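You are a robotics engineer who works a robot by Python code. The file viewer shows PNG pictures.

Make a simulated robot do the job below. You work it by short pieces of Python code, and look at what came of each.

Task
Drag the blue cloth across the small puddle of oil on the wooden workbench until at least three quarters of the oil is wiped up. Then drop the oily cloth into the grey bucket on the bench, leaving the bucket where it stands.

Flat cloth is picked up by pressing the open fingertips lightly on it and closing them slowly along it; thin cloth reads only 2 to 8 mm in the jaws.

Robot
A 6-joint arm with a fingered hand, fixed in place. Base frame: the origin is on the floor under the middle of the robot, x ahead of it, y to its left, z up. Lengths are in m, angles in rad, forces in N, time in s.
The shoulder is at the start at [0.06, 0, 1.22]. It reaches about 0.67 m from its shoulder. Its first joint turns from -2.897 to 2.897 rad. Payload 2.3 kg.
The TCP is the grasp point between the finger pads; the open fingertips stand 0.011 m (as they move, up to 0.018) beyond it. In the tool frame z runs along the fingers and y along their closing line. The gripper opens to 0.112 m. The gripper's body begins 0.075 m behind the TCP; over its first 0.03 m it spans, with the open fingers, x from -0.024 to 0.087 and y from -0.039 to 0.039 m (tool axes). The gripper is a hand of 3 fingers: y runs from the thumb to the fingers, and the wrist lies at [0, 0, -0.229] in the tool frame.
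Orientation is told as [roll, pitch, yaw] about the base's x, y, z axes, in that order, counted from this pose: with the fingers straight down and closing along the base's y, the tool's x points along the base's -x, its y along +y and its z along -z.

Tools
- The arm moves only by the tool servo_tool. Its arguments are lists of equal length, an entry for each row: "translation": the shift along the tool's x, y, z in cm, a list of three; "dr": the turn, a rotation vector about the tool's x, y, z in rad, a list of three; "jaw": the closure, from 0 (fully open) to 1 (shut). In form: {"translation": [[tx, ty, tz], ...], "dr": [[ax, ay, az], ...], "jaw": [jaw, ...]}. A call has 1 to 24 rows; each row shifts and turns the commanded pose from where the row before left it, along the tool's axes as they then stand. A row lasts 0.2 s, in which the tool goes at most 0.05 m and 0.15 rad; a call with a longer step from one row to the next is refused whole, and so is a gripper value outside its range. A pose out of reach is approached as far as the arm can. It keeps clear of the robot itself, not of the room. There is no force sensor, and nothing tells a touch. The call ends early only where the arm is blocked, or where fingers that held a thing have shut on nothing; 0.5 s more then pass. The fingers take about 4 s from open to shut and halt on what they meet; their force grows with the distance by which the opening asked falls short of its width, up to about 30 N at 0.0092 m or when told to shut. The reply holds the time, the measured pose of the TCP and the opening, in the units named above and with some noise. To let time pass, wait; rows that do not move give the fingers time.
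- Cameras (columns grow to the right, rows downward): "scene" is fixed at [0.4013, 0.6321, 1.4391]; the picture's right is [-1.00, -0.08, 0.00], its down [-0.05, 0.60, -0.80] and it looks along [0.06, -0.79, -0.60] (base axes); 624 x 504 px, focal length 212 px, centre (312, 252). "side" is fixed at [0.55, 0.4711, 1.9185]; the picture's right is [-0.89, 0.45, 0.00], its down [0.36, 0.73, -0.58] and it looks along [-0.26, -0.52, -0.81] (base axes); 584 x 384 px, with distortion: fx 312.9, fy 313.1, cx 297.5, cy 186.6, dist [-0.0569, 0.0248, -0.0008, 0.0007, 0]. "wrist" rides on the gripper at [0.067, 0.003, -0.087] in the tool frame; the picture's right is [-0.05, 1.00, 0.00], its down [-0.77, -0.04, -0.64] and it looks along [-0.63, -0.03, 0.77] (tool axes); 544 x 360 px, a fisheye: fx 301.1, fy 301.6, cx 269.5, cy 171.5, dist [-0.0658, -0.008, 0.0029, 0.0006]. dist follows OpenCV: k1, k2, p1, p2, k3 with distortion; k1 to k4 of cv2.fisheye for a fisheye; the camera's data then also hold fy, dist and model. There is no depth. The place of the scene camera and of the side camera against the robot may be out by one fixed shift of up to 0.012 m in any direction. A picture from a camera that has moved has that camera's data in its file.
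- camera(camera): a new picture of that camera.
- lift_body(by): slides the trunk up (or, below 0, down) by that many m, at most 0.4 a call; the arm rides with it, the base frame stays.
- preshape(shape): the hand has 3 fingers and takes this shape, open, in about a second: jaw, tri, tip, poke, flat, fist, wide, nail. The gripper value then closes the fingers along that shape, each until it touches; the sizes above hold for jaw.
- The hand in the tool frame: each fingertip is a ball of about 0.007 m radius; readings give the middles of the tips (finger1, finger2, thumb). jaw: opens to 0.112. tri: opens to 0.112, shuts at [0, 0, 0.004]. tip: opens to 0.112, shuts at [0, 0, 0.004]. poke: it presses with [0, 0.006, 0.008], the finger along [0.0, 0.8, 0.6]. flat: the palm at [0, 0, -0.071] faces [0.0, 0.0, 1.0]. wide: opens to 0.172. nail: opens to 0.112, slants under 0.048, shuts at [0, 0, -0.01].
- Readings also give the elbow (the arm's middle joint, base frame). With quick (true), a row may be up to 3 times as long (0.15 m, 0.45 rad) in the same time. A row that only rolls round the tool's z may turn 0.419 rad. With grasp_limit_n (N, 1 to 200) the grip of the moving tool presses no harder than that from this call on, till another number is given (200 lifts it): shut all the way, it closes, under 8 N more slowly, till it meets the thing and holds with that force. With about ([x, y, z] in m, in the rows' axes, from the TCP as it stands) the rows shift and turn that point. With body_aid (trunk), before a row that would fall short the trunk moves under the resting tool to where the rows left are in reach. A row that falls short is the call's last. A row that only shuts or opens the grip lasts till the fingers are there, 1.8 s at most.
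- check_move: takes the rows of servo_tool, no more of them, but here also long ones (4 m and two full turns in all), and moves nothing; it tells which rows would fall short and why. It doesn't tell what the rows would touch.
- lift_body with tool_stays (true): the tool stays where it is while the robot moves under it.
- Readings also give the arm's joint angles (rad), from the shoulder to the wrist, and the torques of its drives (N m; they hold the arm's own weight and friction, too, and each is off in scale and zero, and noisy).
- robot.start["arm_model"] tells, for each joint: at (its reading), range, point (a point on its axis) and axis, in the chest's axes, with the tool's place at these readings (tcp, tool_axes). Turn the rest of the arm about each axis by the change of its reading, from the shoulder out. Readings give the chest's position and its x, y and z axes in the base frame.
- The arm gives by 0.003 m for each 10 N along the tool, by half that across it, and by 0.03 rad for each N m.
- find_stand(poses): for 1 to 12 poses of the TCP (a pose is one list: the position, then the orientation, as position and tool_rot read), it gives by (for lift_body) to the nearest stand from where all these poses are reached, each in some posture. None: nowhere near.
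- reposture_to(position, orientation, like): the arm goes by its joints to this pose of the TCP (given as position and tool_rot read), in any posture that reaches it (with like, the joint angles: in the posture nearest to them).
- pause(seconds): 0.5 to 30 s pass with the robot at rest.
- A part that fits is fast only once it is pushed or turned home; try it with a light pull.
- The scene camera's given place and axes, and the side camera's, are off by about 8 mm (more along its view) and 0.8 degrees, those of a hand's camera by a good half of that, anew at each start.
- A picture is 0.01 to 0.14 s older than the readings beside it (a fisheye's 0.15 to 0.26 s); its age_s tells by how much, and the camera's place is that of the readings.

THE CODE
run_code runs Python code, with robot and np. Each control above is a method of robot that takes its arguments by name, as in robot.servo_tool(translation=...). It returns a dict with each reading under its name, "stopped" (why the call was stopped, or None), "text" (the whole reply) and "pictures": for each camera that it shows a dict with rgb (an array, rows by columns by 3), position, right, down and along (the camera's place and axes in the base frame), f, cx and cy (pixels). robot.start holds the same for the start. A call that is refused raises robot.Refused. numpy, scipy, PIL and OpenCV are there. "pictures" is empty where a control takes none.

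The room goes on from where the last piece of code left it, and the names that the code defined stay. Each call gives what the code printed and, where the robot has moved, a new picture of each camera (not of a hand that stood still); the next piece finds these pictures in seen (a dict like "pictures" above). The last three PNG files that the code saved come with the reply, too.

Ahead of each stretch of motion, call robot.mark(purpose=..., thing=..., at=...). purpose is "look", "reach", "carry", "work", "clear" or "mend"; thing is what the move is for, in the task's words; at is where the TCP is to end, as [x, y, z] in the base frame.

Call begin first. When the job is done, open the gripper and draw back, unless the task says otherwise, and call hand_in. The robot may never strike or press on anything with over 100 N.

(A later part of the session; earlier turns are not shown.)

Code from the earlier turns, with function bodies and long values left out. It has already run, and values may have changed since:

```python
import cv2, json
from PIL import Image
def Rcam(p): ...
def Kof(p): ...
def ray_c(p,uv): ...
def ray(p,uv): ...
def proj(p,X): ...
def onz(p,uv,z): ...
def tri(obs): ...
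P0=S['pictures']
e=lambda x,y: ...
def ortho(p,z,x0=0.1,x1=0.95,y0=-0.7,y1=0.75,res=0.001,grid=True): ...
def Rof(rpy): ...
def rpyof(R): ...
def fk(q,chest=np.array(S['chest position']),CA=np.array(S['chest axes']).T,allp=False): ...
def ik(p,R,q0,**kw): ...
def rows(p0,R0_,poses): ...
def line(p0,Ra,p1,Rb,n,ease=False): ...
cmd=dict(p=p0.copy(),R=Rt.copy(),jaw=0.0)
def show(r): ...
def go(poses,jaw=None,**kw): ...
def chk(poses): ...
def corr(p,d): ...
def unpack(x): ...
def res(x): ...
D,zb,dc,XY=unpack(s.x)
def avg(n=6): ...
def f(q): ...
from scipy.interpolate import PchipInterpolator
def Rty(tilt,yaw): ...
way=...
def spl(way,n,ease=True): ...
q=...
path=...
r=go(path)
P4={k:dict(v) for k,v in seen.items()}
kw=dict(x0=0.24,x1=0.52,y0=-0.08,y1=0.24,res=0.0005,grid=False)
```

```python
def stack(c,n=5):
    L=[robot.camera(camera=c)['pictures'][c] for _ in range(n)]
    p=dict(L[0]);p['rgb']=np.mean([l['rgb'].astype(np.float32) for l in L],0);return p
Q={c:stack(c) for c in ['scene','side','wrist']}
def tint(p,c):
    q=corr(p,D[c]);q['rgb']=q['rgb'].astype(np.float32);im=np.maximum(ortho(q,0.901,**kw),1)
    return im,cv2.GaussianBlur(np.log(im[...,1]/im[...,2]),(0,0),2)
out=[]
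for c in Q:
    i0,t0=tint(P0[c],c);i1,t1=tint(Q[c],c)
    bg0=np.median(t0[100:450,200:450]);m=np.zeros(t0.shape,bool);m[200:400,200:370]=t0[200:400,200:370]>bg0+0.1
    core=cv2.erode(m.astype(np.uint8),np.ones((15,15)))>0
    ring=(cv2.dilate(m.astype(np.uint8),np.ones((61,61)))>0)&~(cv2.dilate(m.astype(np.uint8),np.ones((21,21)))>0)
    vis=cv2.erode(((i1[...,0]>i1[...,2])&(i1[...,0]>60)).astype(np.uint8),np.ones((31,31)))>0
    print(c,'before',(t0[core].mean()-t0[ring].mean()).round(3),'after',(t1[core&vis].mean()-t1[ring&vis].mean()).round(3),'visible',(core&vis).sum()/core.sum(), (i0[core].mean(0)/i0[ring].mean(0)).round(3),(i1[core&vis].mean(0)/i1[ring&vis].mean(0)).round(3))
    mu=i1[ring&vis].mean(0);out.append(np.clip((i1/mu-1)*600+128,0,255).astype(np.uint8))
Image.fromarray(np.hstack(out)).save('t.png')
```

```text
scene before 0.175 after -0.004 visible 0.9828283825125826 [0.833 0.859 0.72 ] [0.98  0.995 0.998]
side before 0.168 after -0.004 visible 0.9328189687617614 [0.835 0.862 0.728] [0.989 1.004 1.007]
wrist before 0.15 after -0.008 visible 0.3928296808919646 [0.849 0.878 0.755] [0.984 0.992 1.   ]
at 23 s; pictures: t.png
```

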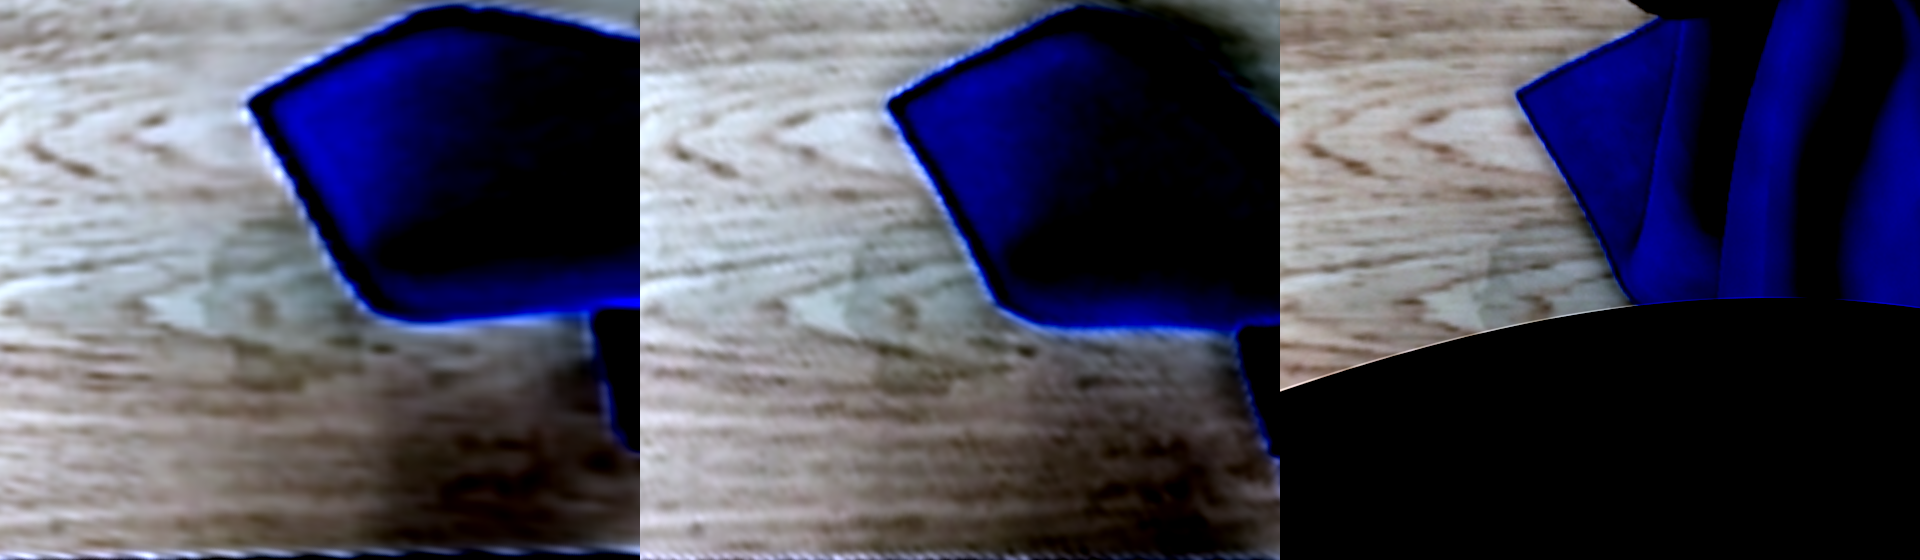

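```python
path=spl([[0.378,-0.035,1.09,8,0],[0.398,-0.028,1.28,36,-2],[0.415,-0.03,1.43,62,-5],[0.42,-0.05,1.485,71,-8]],22)
q=np.array(r['joint angles'])
for p,R in path[1::4]:
    q,er=ik(p,R,q);print(p.round(3),q.round(2),round(er,4))
t=chk(path)
if t.startswith('every row'):
    robot.mark(purpose='carry',thing='oily cloth to the grey bucket',at=path[-1][0].tolist())
    r=go(path)
```

```text
[ 0.38  -0.034  1.113] [ 0.12  0.26  0.    1.92 -0.2   0.9  -1.95] 0.0
[ 0.387 -0.03   1.181] [ 0.12  0.05  0.    1.91 -0.2   0.96 -1.96] 0.0
[ 0.397 -0.028  1.267] [ 0.12 -0.14  0.    1.83 -0.21  1.02 -1.95] 0.0
[ 0.407 -0.028  1.357] [ 0.11 -0.26  0.    1.7  -0.21  0.99 -1.91] 0.0
[ 0.415 -0.03   1.435] [ 0.08 -0.3   0.    1.57 -0.25  0.91 -1.8 ] 0.0
[ 0.42  -0.05   1.485] [ 0.14 -0.28  0.    1.44 -0.23  0.87 -1.8 ] 0.0
every row is in reach
fingertips at the last pose, as now bent (base frame): [[0.422, -0.042, 1.475], [0.43, -0.042, 1.493], [0.42, -0.059, 1.485]]
cmd [ 0.42  -0.05   1.485]
t 28.3 pos [0.4212, -0.052, 1.4832] rot [-0.009, -1.239, -0.126] open 0.0141 stopped None
  tips [[0.0102, 0.01, 0.0013], [-0.0099, 0.0093, 0.0035], [0.0001, -0.0064, -0.0003]] 
  q [0.162, -0.272, 0.0, 1.449, -0.185, 0.846, -1.831] 
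  tau [0.1, -1.71, 0.18, -3.32, 0.04, -0.71, 0.02] chest [-0.0021, 0.0027, 1.2202]
at 29 s; pictures: scene, wrist, side
```

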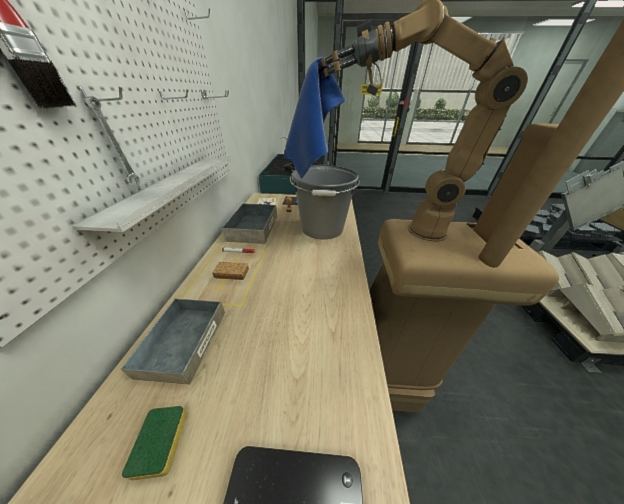

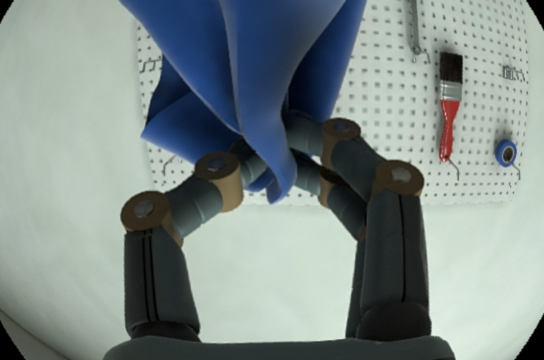

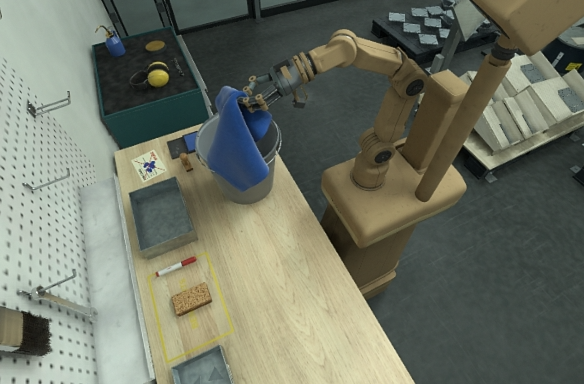

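```python
Q={c:stack(c,3) for c in ['scene','side']}
def crop(p,x0,y0,w,h,k): return np.array(Image.fromarray(np.clip(p['rgb'],0,255).astype(np.uint8)[y0:y0+h,x0:x0+w]).resize((w*k,h*k),Image.LANCZOS))
Image.fromarray(np.hstack([crop(Q['scene'],260,40,130,160,6),crop(Q['side'],180,60,130,160,6)])).save('c.png')
Image.fromarray(np.hstack([np.clip(ortho(corr(Q[c],D[c]),0.901,**kw),0,255).astype(np.uint8) for c in Q])).save('cmp.png')
```

```text
at 30 s; pictures: c.png, cmp.png
```

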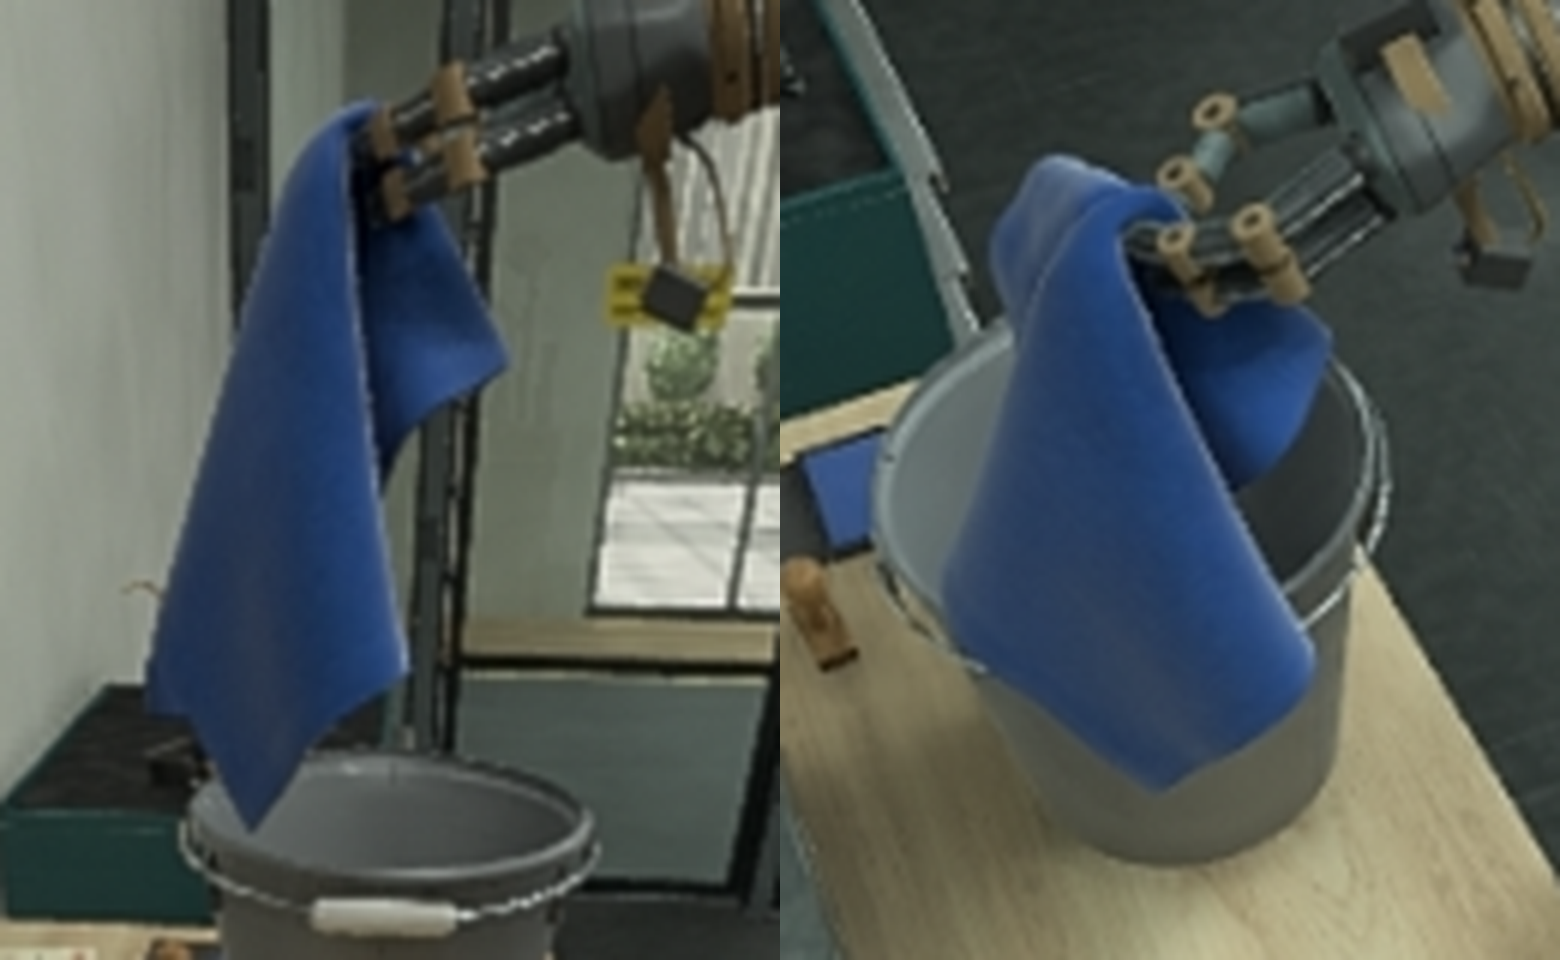

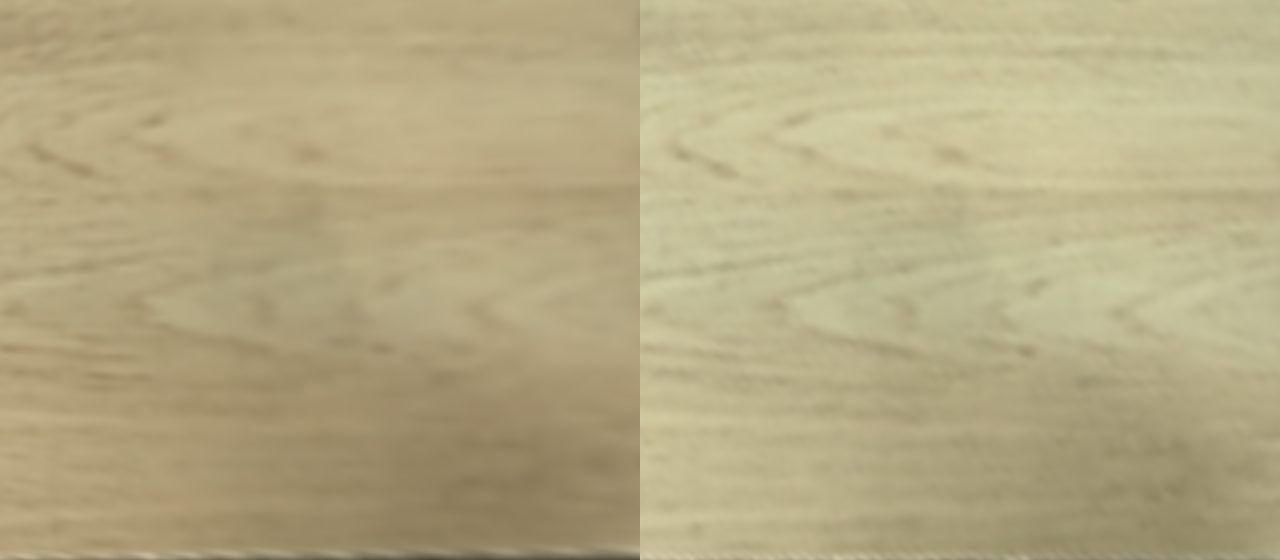

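```python
Cs,Cd=corr(Q['scene'],D['scene']),corr(Q['side'],D['side'])
a=lambda x,y:np.array([260+x/6,40+y/6]); b=lambda x,y:np.array([180+(x-780)/6,60+y/6])
for n,u,v in [('tip',a(252,830),b(1160,793)),('near bulge',a(408,672),b(1314,660)),('short',a(510,360),b(1332,338)),('far',a(160,690),b(945,600))]:
    X,rr=tri([(Cs,u),(Cd,v)]);print(n,X.round(3),(X-r['position']).round(3),rr)
print('far corner', tri([(Cs,a(146,710)),(Cd,b(1000,400))]))
```

```text
tip [ 0.477 -0.016  1.227] [ 0.056  0.036 -0.256] [array([-0.1,  0. ]), array([ 0.1, -0.1])]
near bulge [0.403 0.005 1.306] [-0.018  0.057 -0.177] [array([-0.7,  0.2]), array([ 0.7, -0.5])]
short [ 0.365 -0.051  1.42 ] [-0.057  0.001 -0.063] [array([-0.3,  0.1]), array([ 0.2, -0.1])]
far [ 0.537 -0.127  1.268] [ 0.115 -0.075 -0.215] [array([ 1.1, -0.3]), array([-1.1,  0.9])]
far corner (array([ 0.51859897, -0.21303585,  1.26031247]), [array([12.3, -6.8]), array([-12. ,  13.4])])
at 30 s; pictures: none, as the robot has not moved
```

```python
path=spl([[0.42,-0.05,1.485,71,-8],[0.405,-0.15,1.487,73,-23],[0.38,-0.232,1.472,72,-35],[0.372,-0.252,1.43,68,-38]],16)
t=chk(path)
if t.startswith('every row'):
    robot.mark(purpose='carry',thing='oily cloth to the grey bucket',at=path[-1][0].tolist())
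    r=go(path)
Q={c:stack(c,1) for c in ['scene','side']}
Image.fromarray(np.hstack([crop(Q['scene'],260,60,130,180,5),crop(Q['side'],180,30,130,180,5)])).save('c.png')
```

```text
every row is in reach
fingertips at the last pose, as now bent (base frame): [[0.378, -0.246, 1.419], [0.385, -0.251, 1.438], [0.369, -0.26, 1.429]]
cmd [ 0.372 -0.252  1.43 ]
t 33.6 pos [0.3746, -0.2538, 1.4286] rot [0.0, -1.188, -0.66] open 0.0128 stopped None
  tips [[0.0103, 0.0087, 0.0017], [-0.0108, 0.0095, 0.0027], [0.0001, -0.0078, 0.0005]] 
  q [0.707, -0.173, 0.0, 1.578, -0.082, 0.642, -1.824] 
  tau [-0.02, -2.18, 0.27, -3.98, 0.0, -0.54, 0.07] chest [-0.0017, 0.0013, 1.22]
at 35 s; pictures: scene, wrist, side, c.png
```

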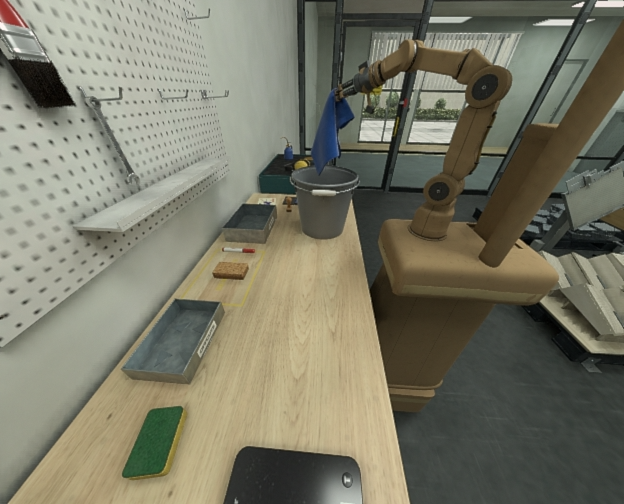

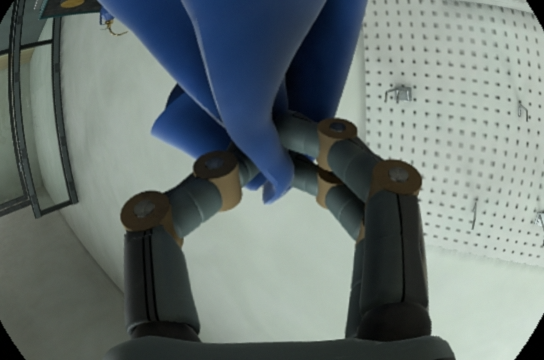

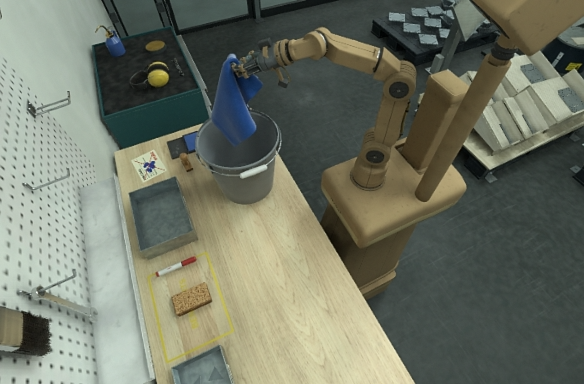

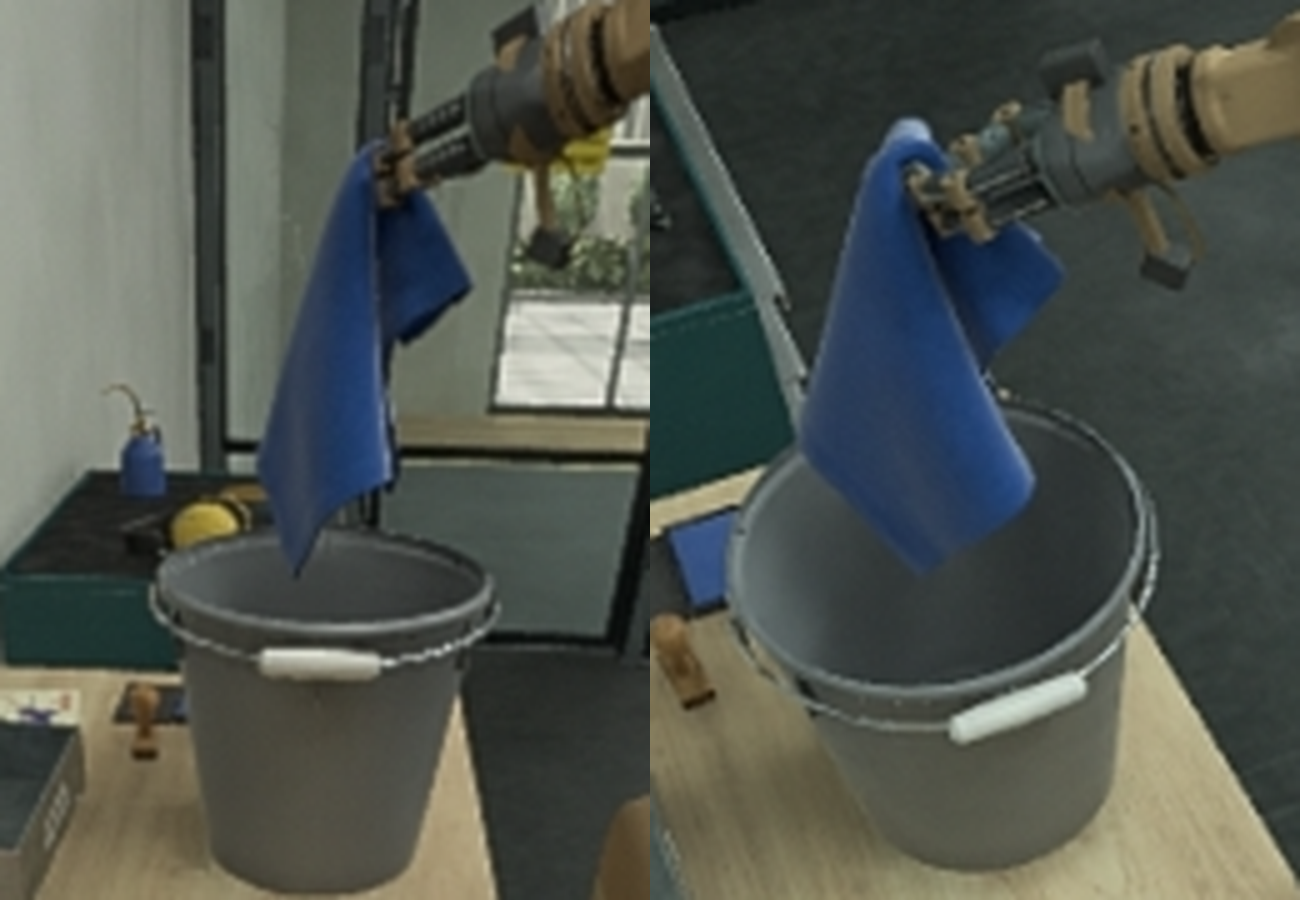

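```python
path=spl([[0.372,-0.252,1.43,68,-38],[0.381,-0.255,1.33,50,-38],[0.397,-0.27,1.24,34,-38],[0.408,-0.281,1.175,25,-38]],15)
t=chk(path)
if t.startswith('every row'):
    robot.mark(purpose='carry',thing='oily cloth into the grey bucket',at=path[-1][0].tolist())
    r=go(path)
Q={c:stack(c,1) for c in ['scene','side']}
Image.fromarray(np.hstack([crop(Q['scene'],260,70,130,180,5),crop(Q['side'],180,30,130,180,5)])).save('c.png')
```

```text
every row is in reach
fingertips at the last pose, as now bent (base frame): [[0.408, -0.272, 1.168], [0.423, -0.283, 1.176], [0.405, -0.29, 1.173]]
cmd [ 0.408 -0.281  1.175]
t 40.3 pos [0.4104, -0.2828, 1.174] rot [-0.001, -0.439, -0.665] open 0.0125 stopped None
  tips [[0.0098, 0.009, 0.0021], [-0.0108, 0.0095, 0.0027], [0.0004, -0.0084, -0.0007]] 
  q [0.684, 0.531, 0.0, 1.281, -0.269, 1.042, -1.873] 
  tau [0.02, -6.63, 0.18, -3.3, 0.06, -0.33, 0.0] chest [-0.0004, 0.0015, 1.219]
at 42 s; pictures: scene, wrist, side, c.png
```

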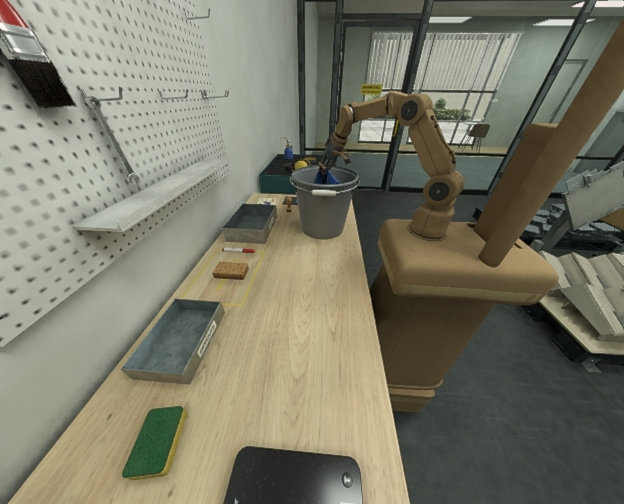

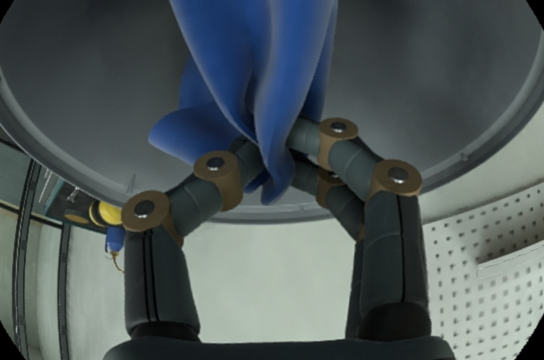

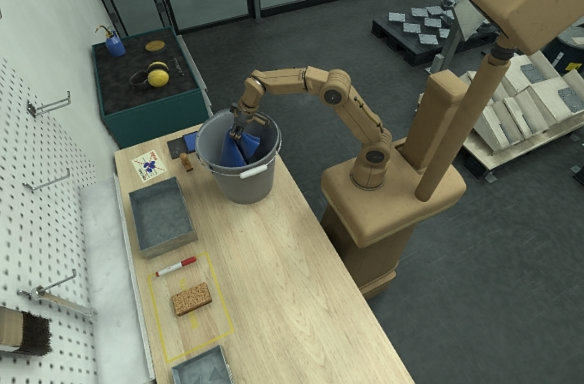

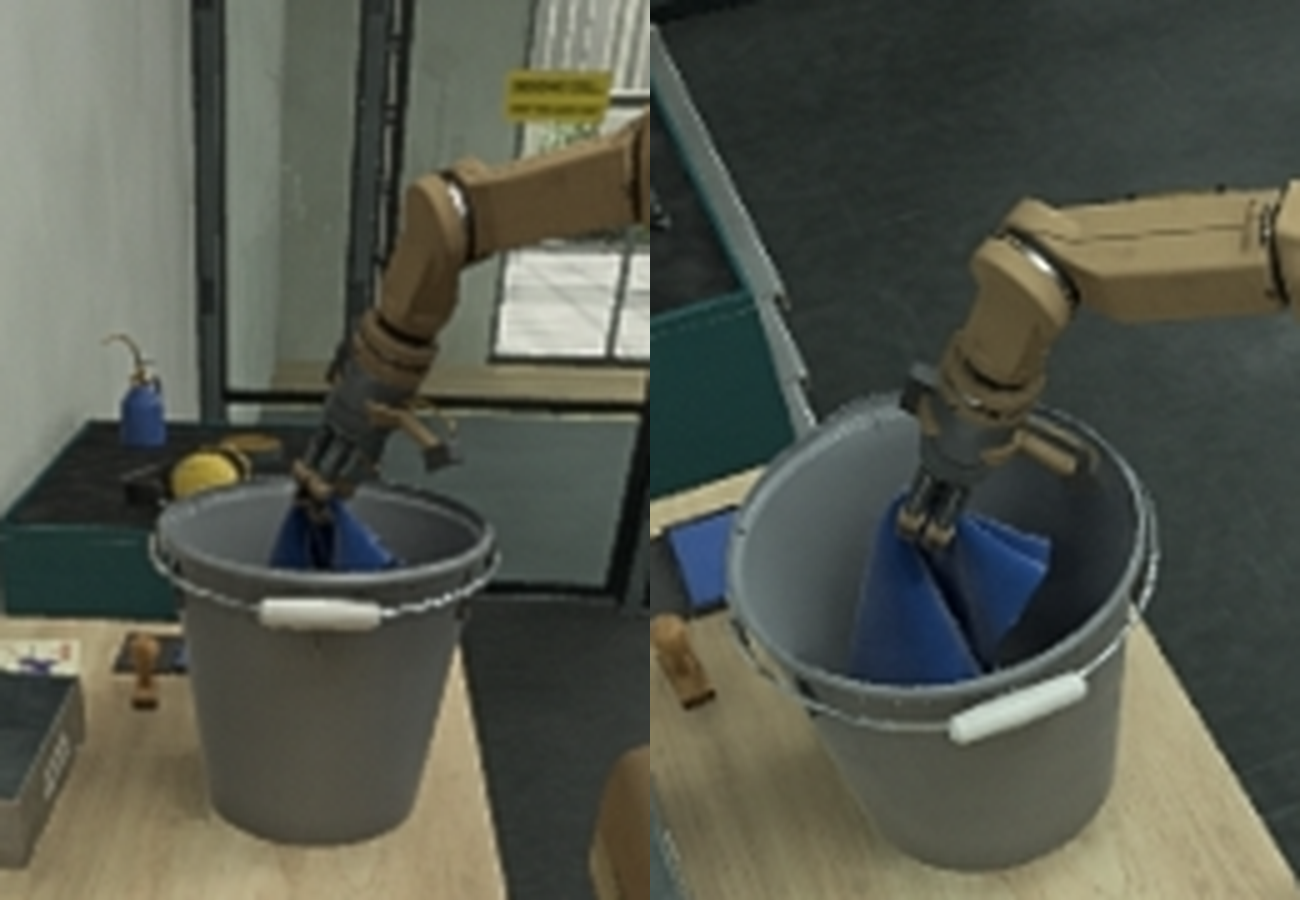

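```python
robot.mark(purpose='clear',thing='oily cloth in the grey bucket',at=cmd['p'].tolist())
r=go([(cmd['p'],cmd['R'])],jaw=0.35)
```

```text
cmd [ 0.408 -0.281  1.175]
t 43.0 pos [0.4103, -0.2827, 1.1742] rot [-0.001, -0.437, -0.665] open 0.0714 stopped None
  tips [[0.0097, 0.0432, 0.0048], [-0.0099, 0.0441, 0.0046], [-0.0003, -0.044, 0.0025]] 
  q [0.684, 0.531, 0.0, 1.279, -0.271, 1.044, -1.873] 
  tau [0.08, -5.88, 0.28, -3.41, 0.01, -0.24, -0.03] chest [-0.0004, 0.0015, 1.219]
at 43 s; pictures: scene, wrist, side
```

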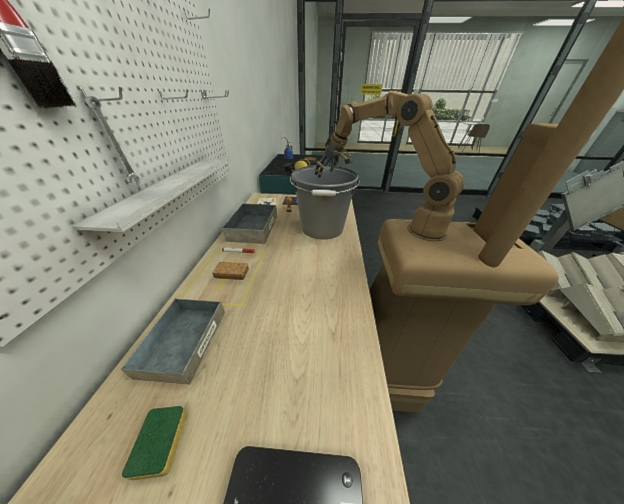

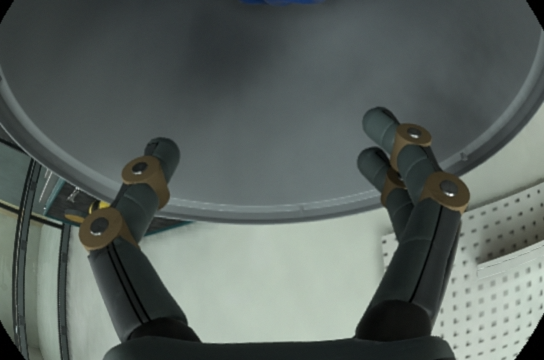

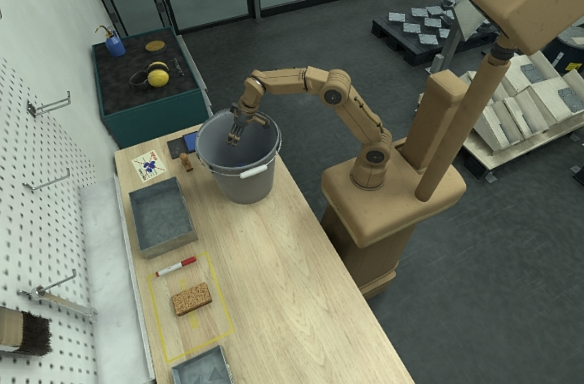

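```python
path=spl([[0.408,-0.281,1.175,25,-38],[0.38,-0.257,1.235,22,-38],[0.335,-0.22,1.285,16,-38]],8)
t=chk(path)
if t.startswith('every row'):
    robot.mark(purpose='clear',thing='grey bucket',at=path[-1][0].tolist())
    r=go(path,jaw=np.linspace(0.3,0,8))
Q={c:stack(c,1) for c in ['scene','side']}
Image.fromarray(np.vstack([np.hstack([crop(P0['scene'],100,140,300,364,2),crop(Q['scene'],100,140,300,364,2)]),np.hstack([crop(P0['side'],100,90,300,294,2),crop(Q['side'],100,90,300,294,2)])])).save('c.png')
```

```text
every row is in reach
fingertips at the last pose, as now bent (base frame): [[0.356, -0.184, 1.277], [0.372, -0.195, 1.282], [0.31, -0.258, 1.281]]
cmd [ 0.335 -0.22   1.285]
t 45.6 pos [0.3376, -0.2223, 1.2837] rot [-0.003, -0.282, -0.663] open 0.1117 stopped None
  tips [[0.0103, 0.0623, 0.0045], [-0.01, 0.0625, 0.0038], [-0.0002, -0.0639, 0.003]] 
  q [0.675, 0.276, 0.0, 1.1, -0.559, 1.792, -2.142] 
  tau [0.18, -4.28, 0.16, -3.28, 0.0, -0.13, -0.03] chest [-0.0007, 0.0018, 1.219]
at 46 s; pictures: scene, wrist, side, c.png
```

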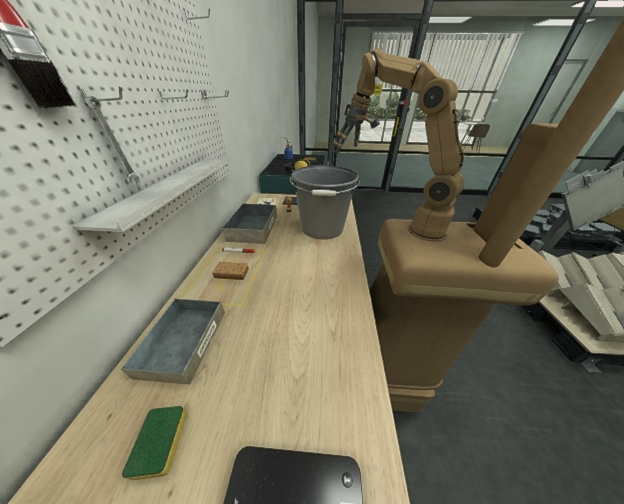

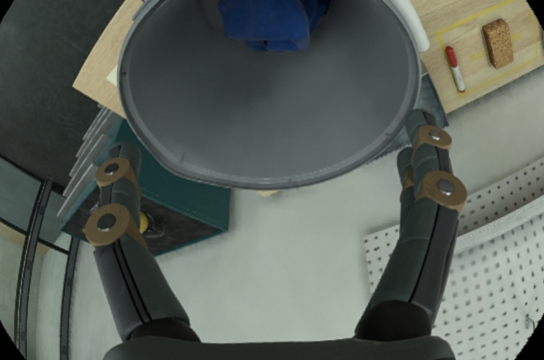

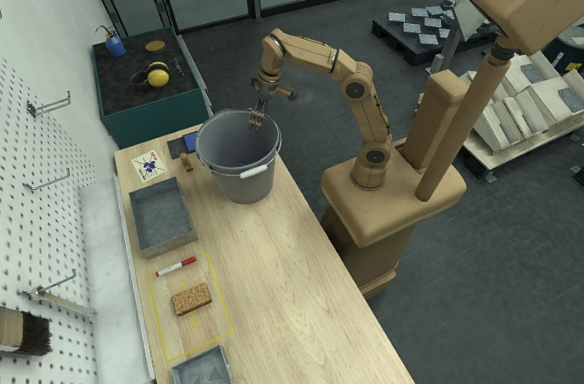

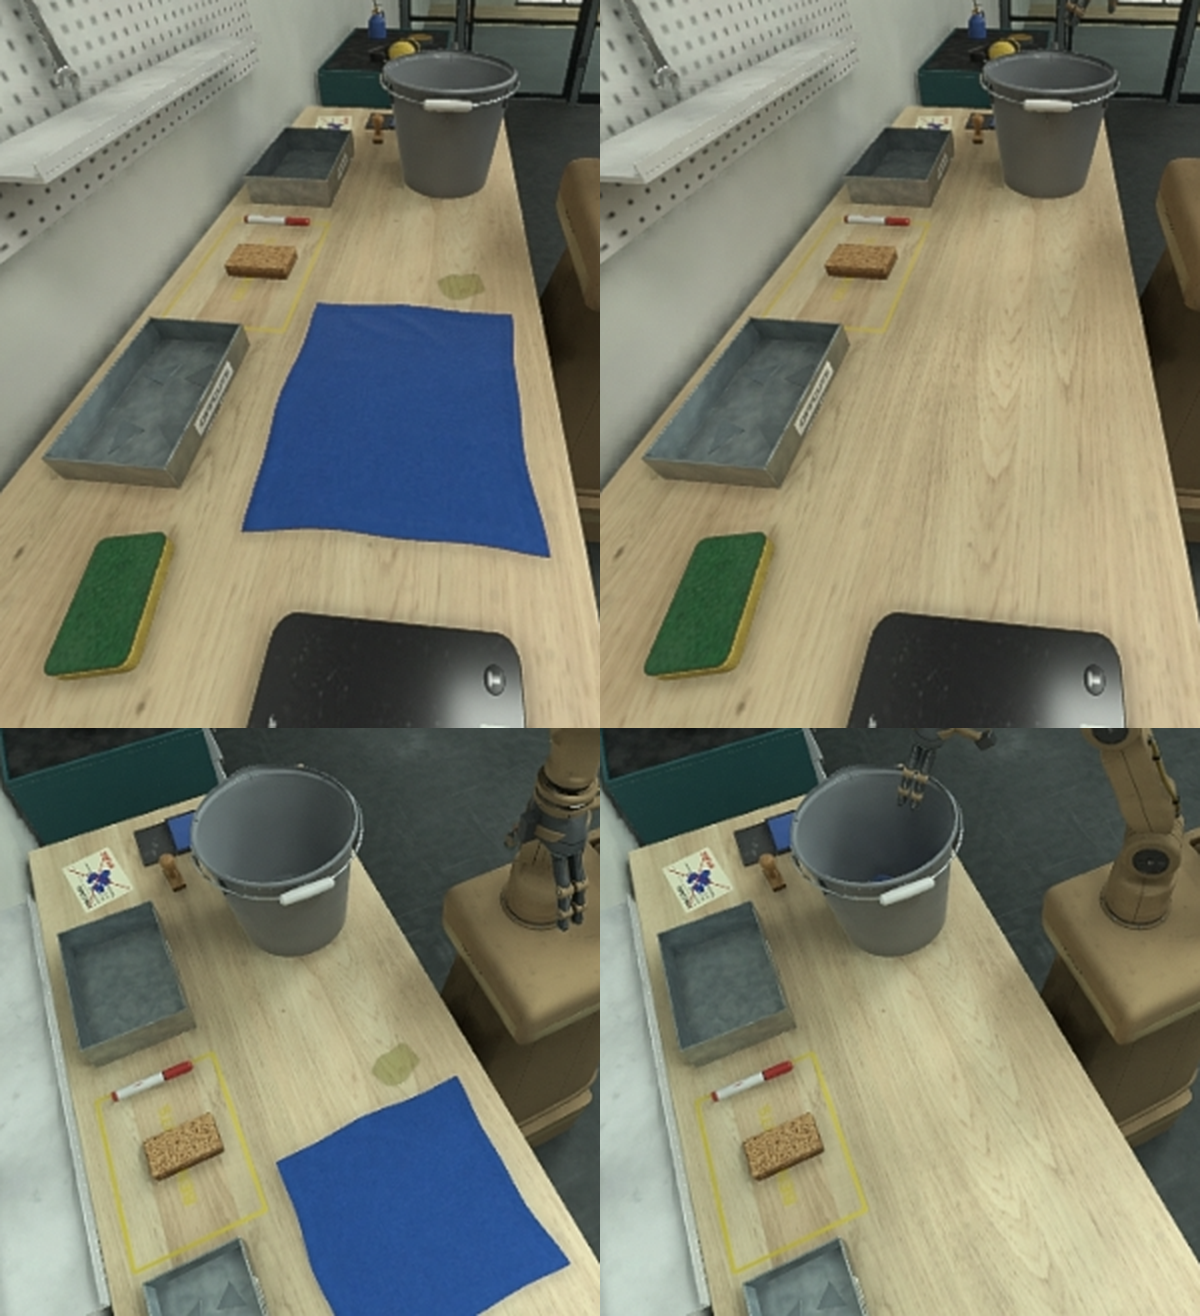

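Request:
hand_in()

```text
Handed in.
```

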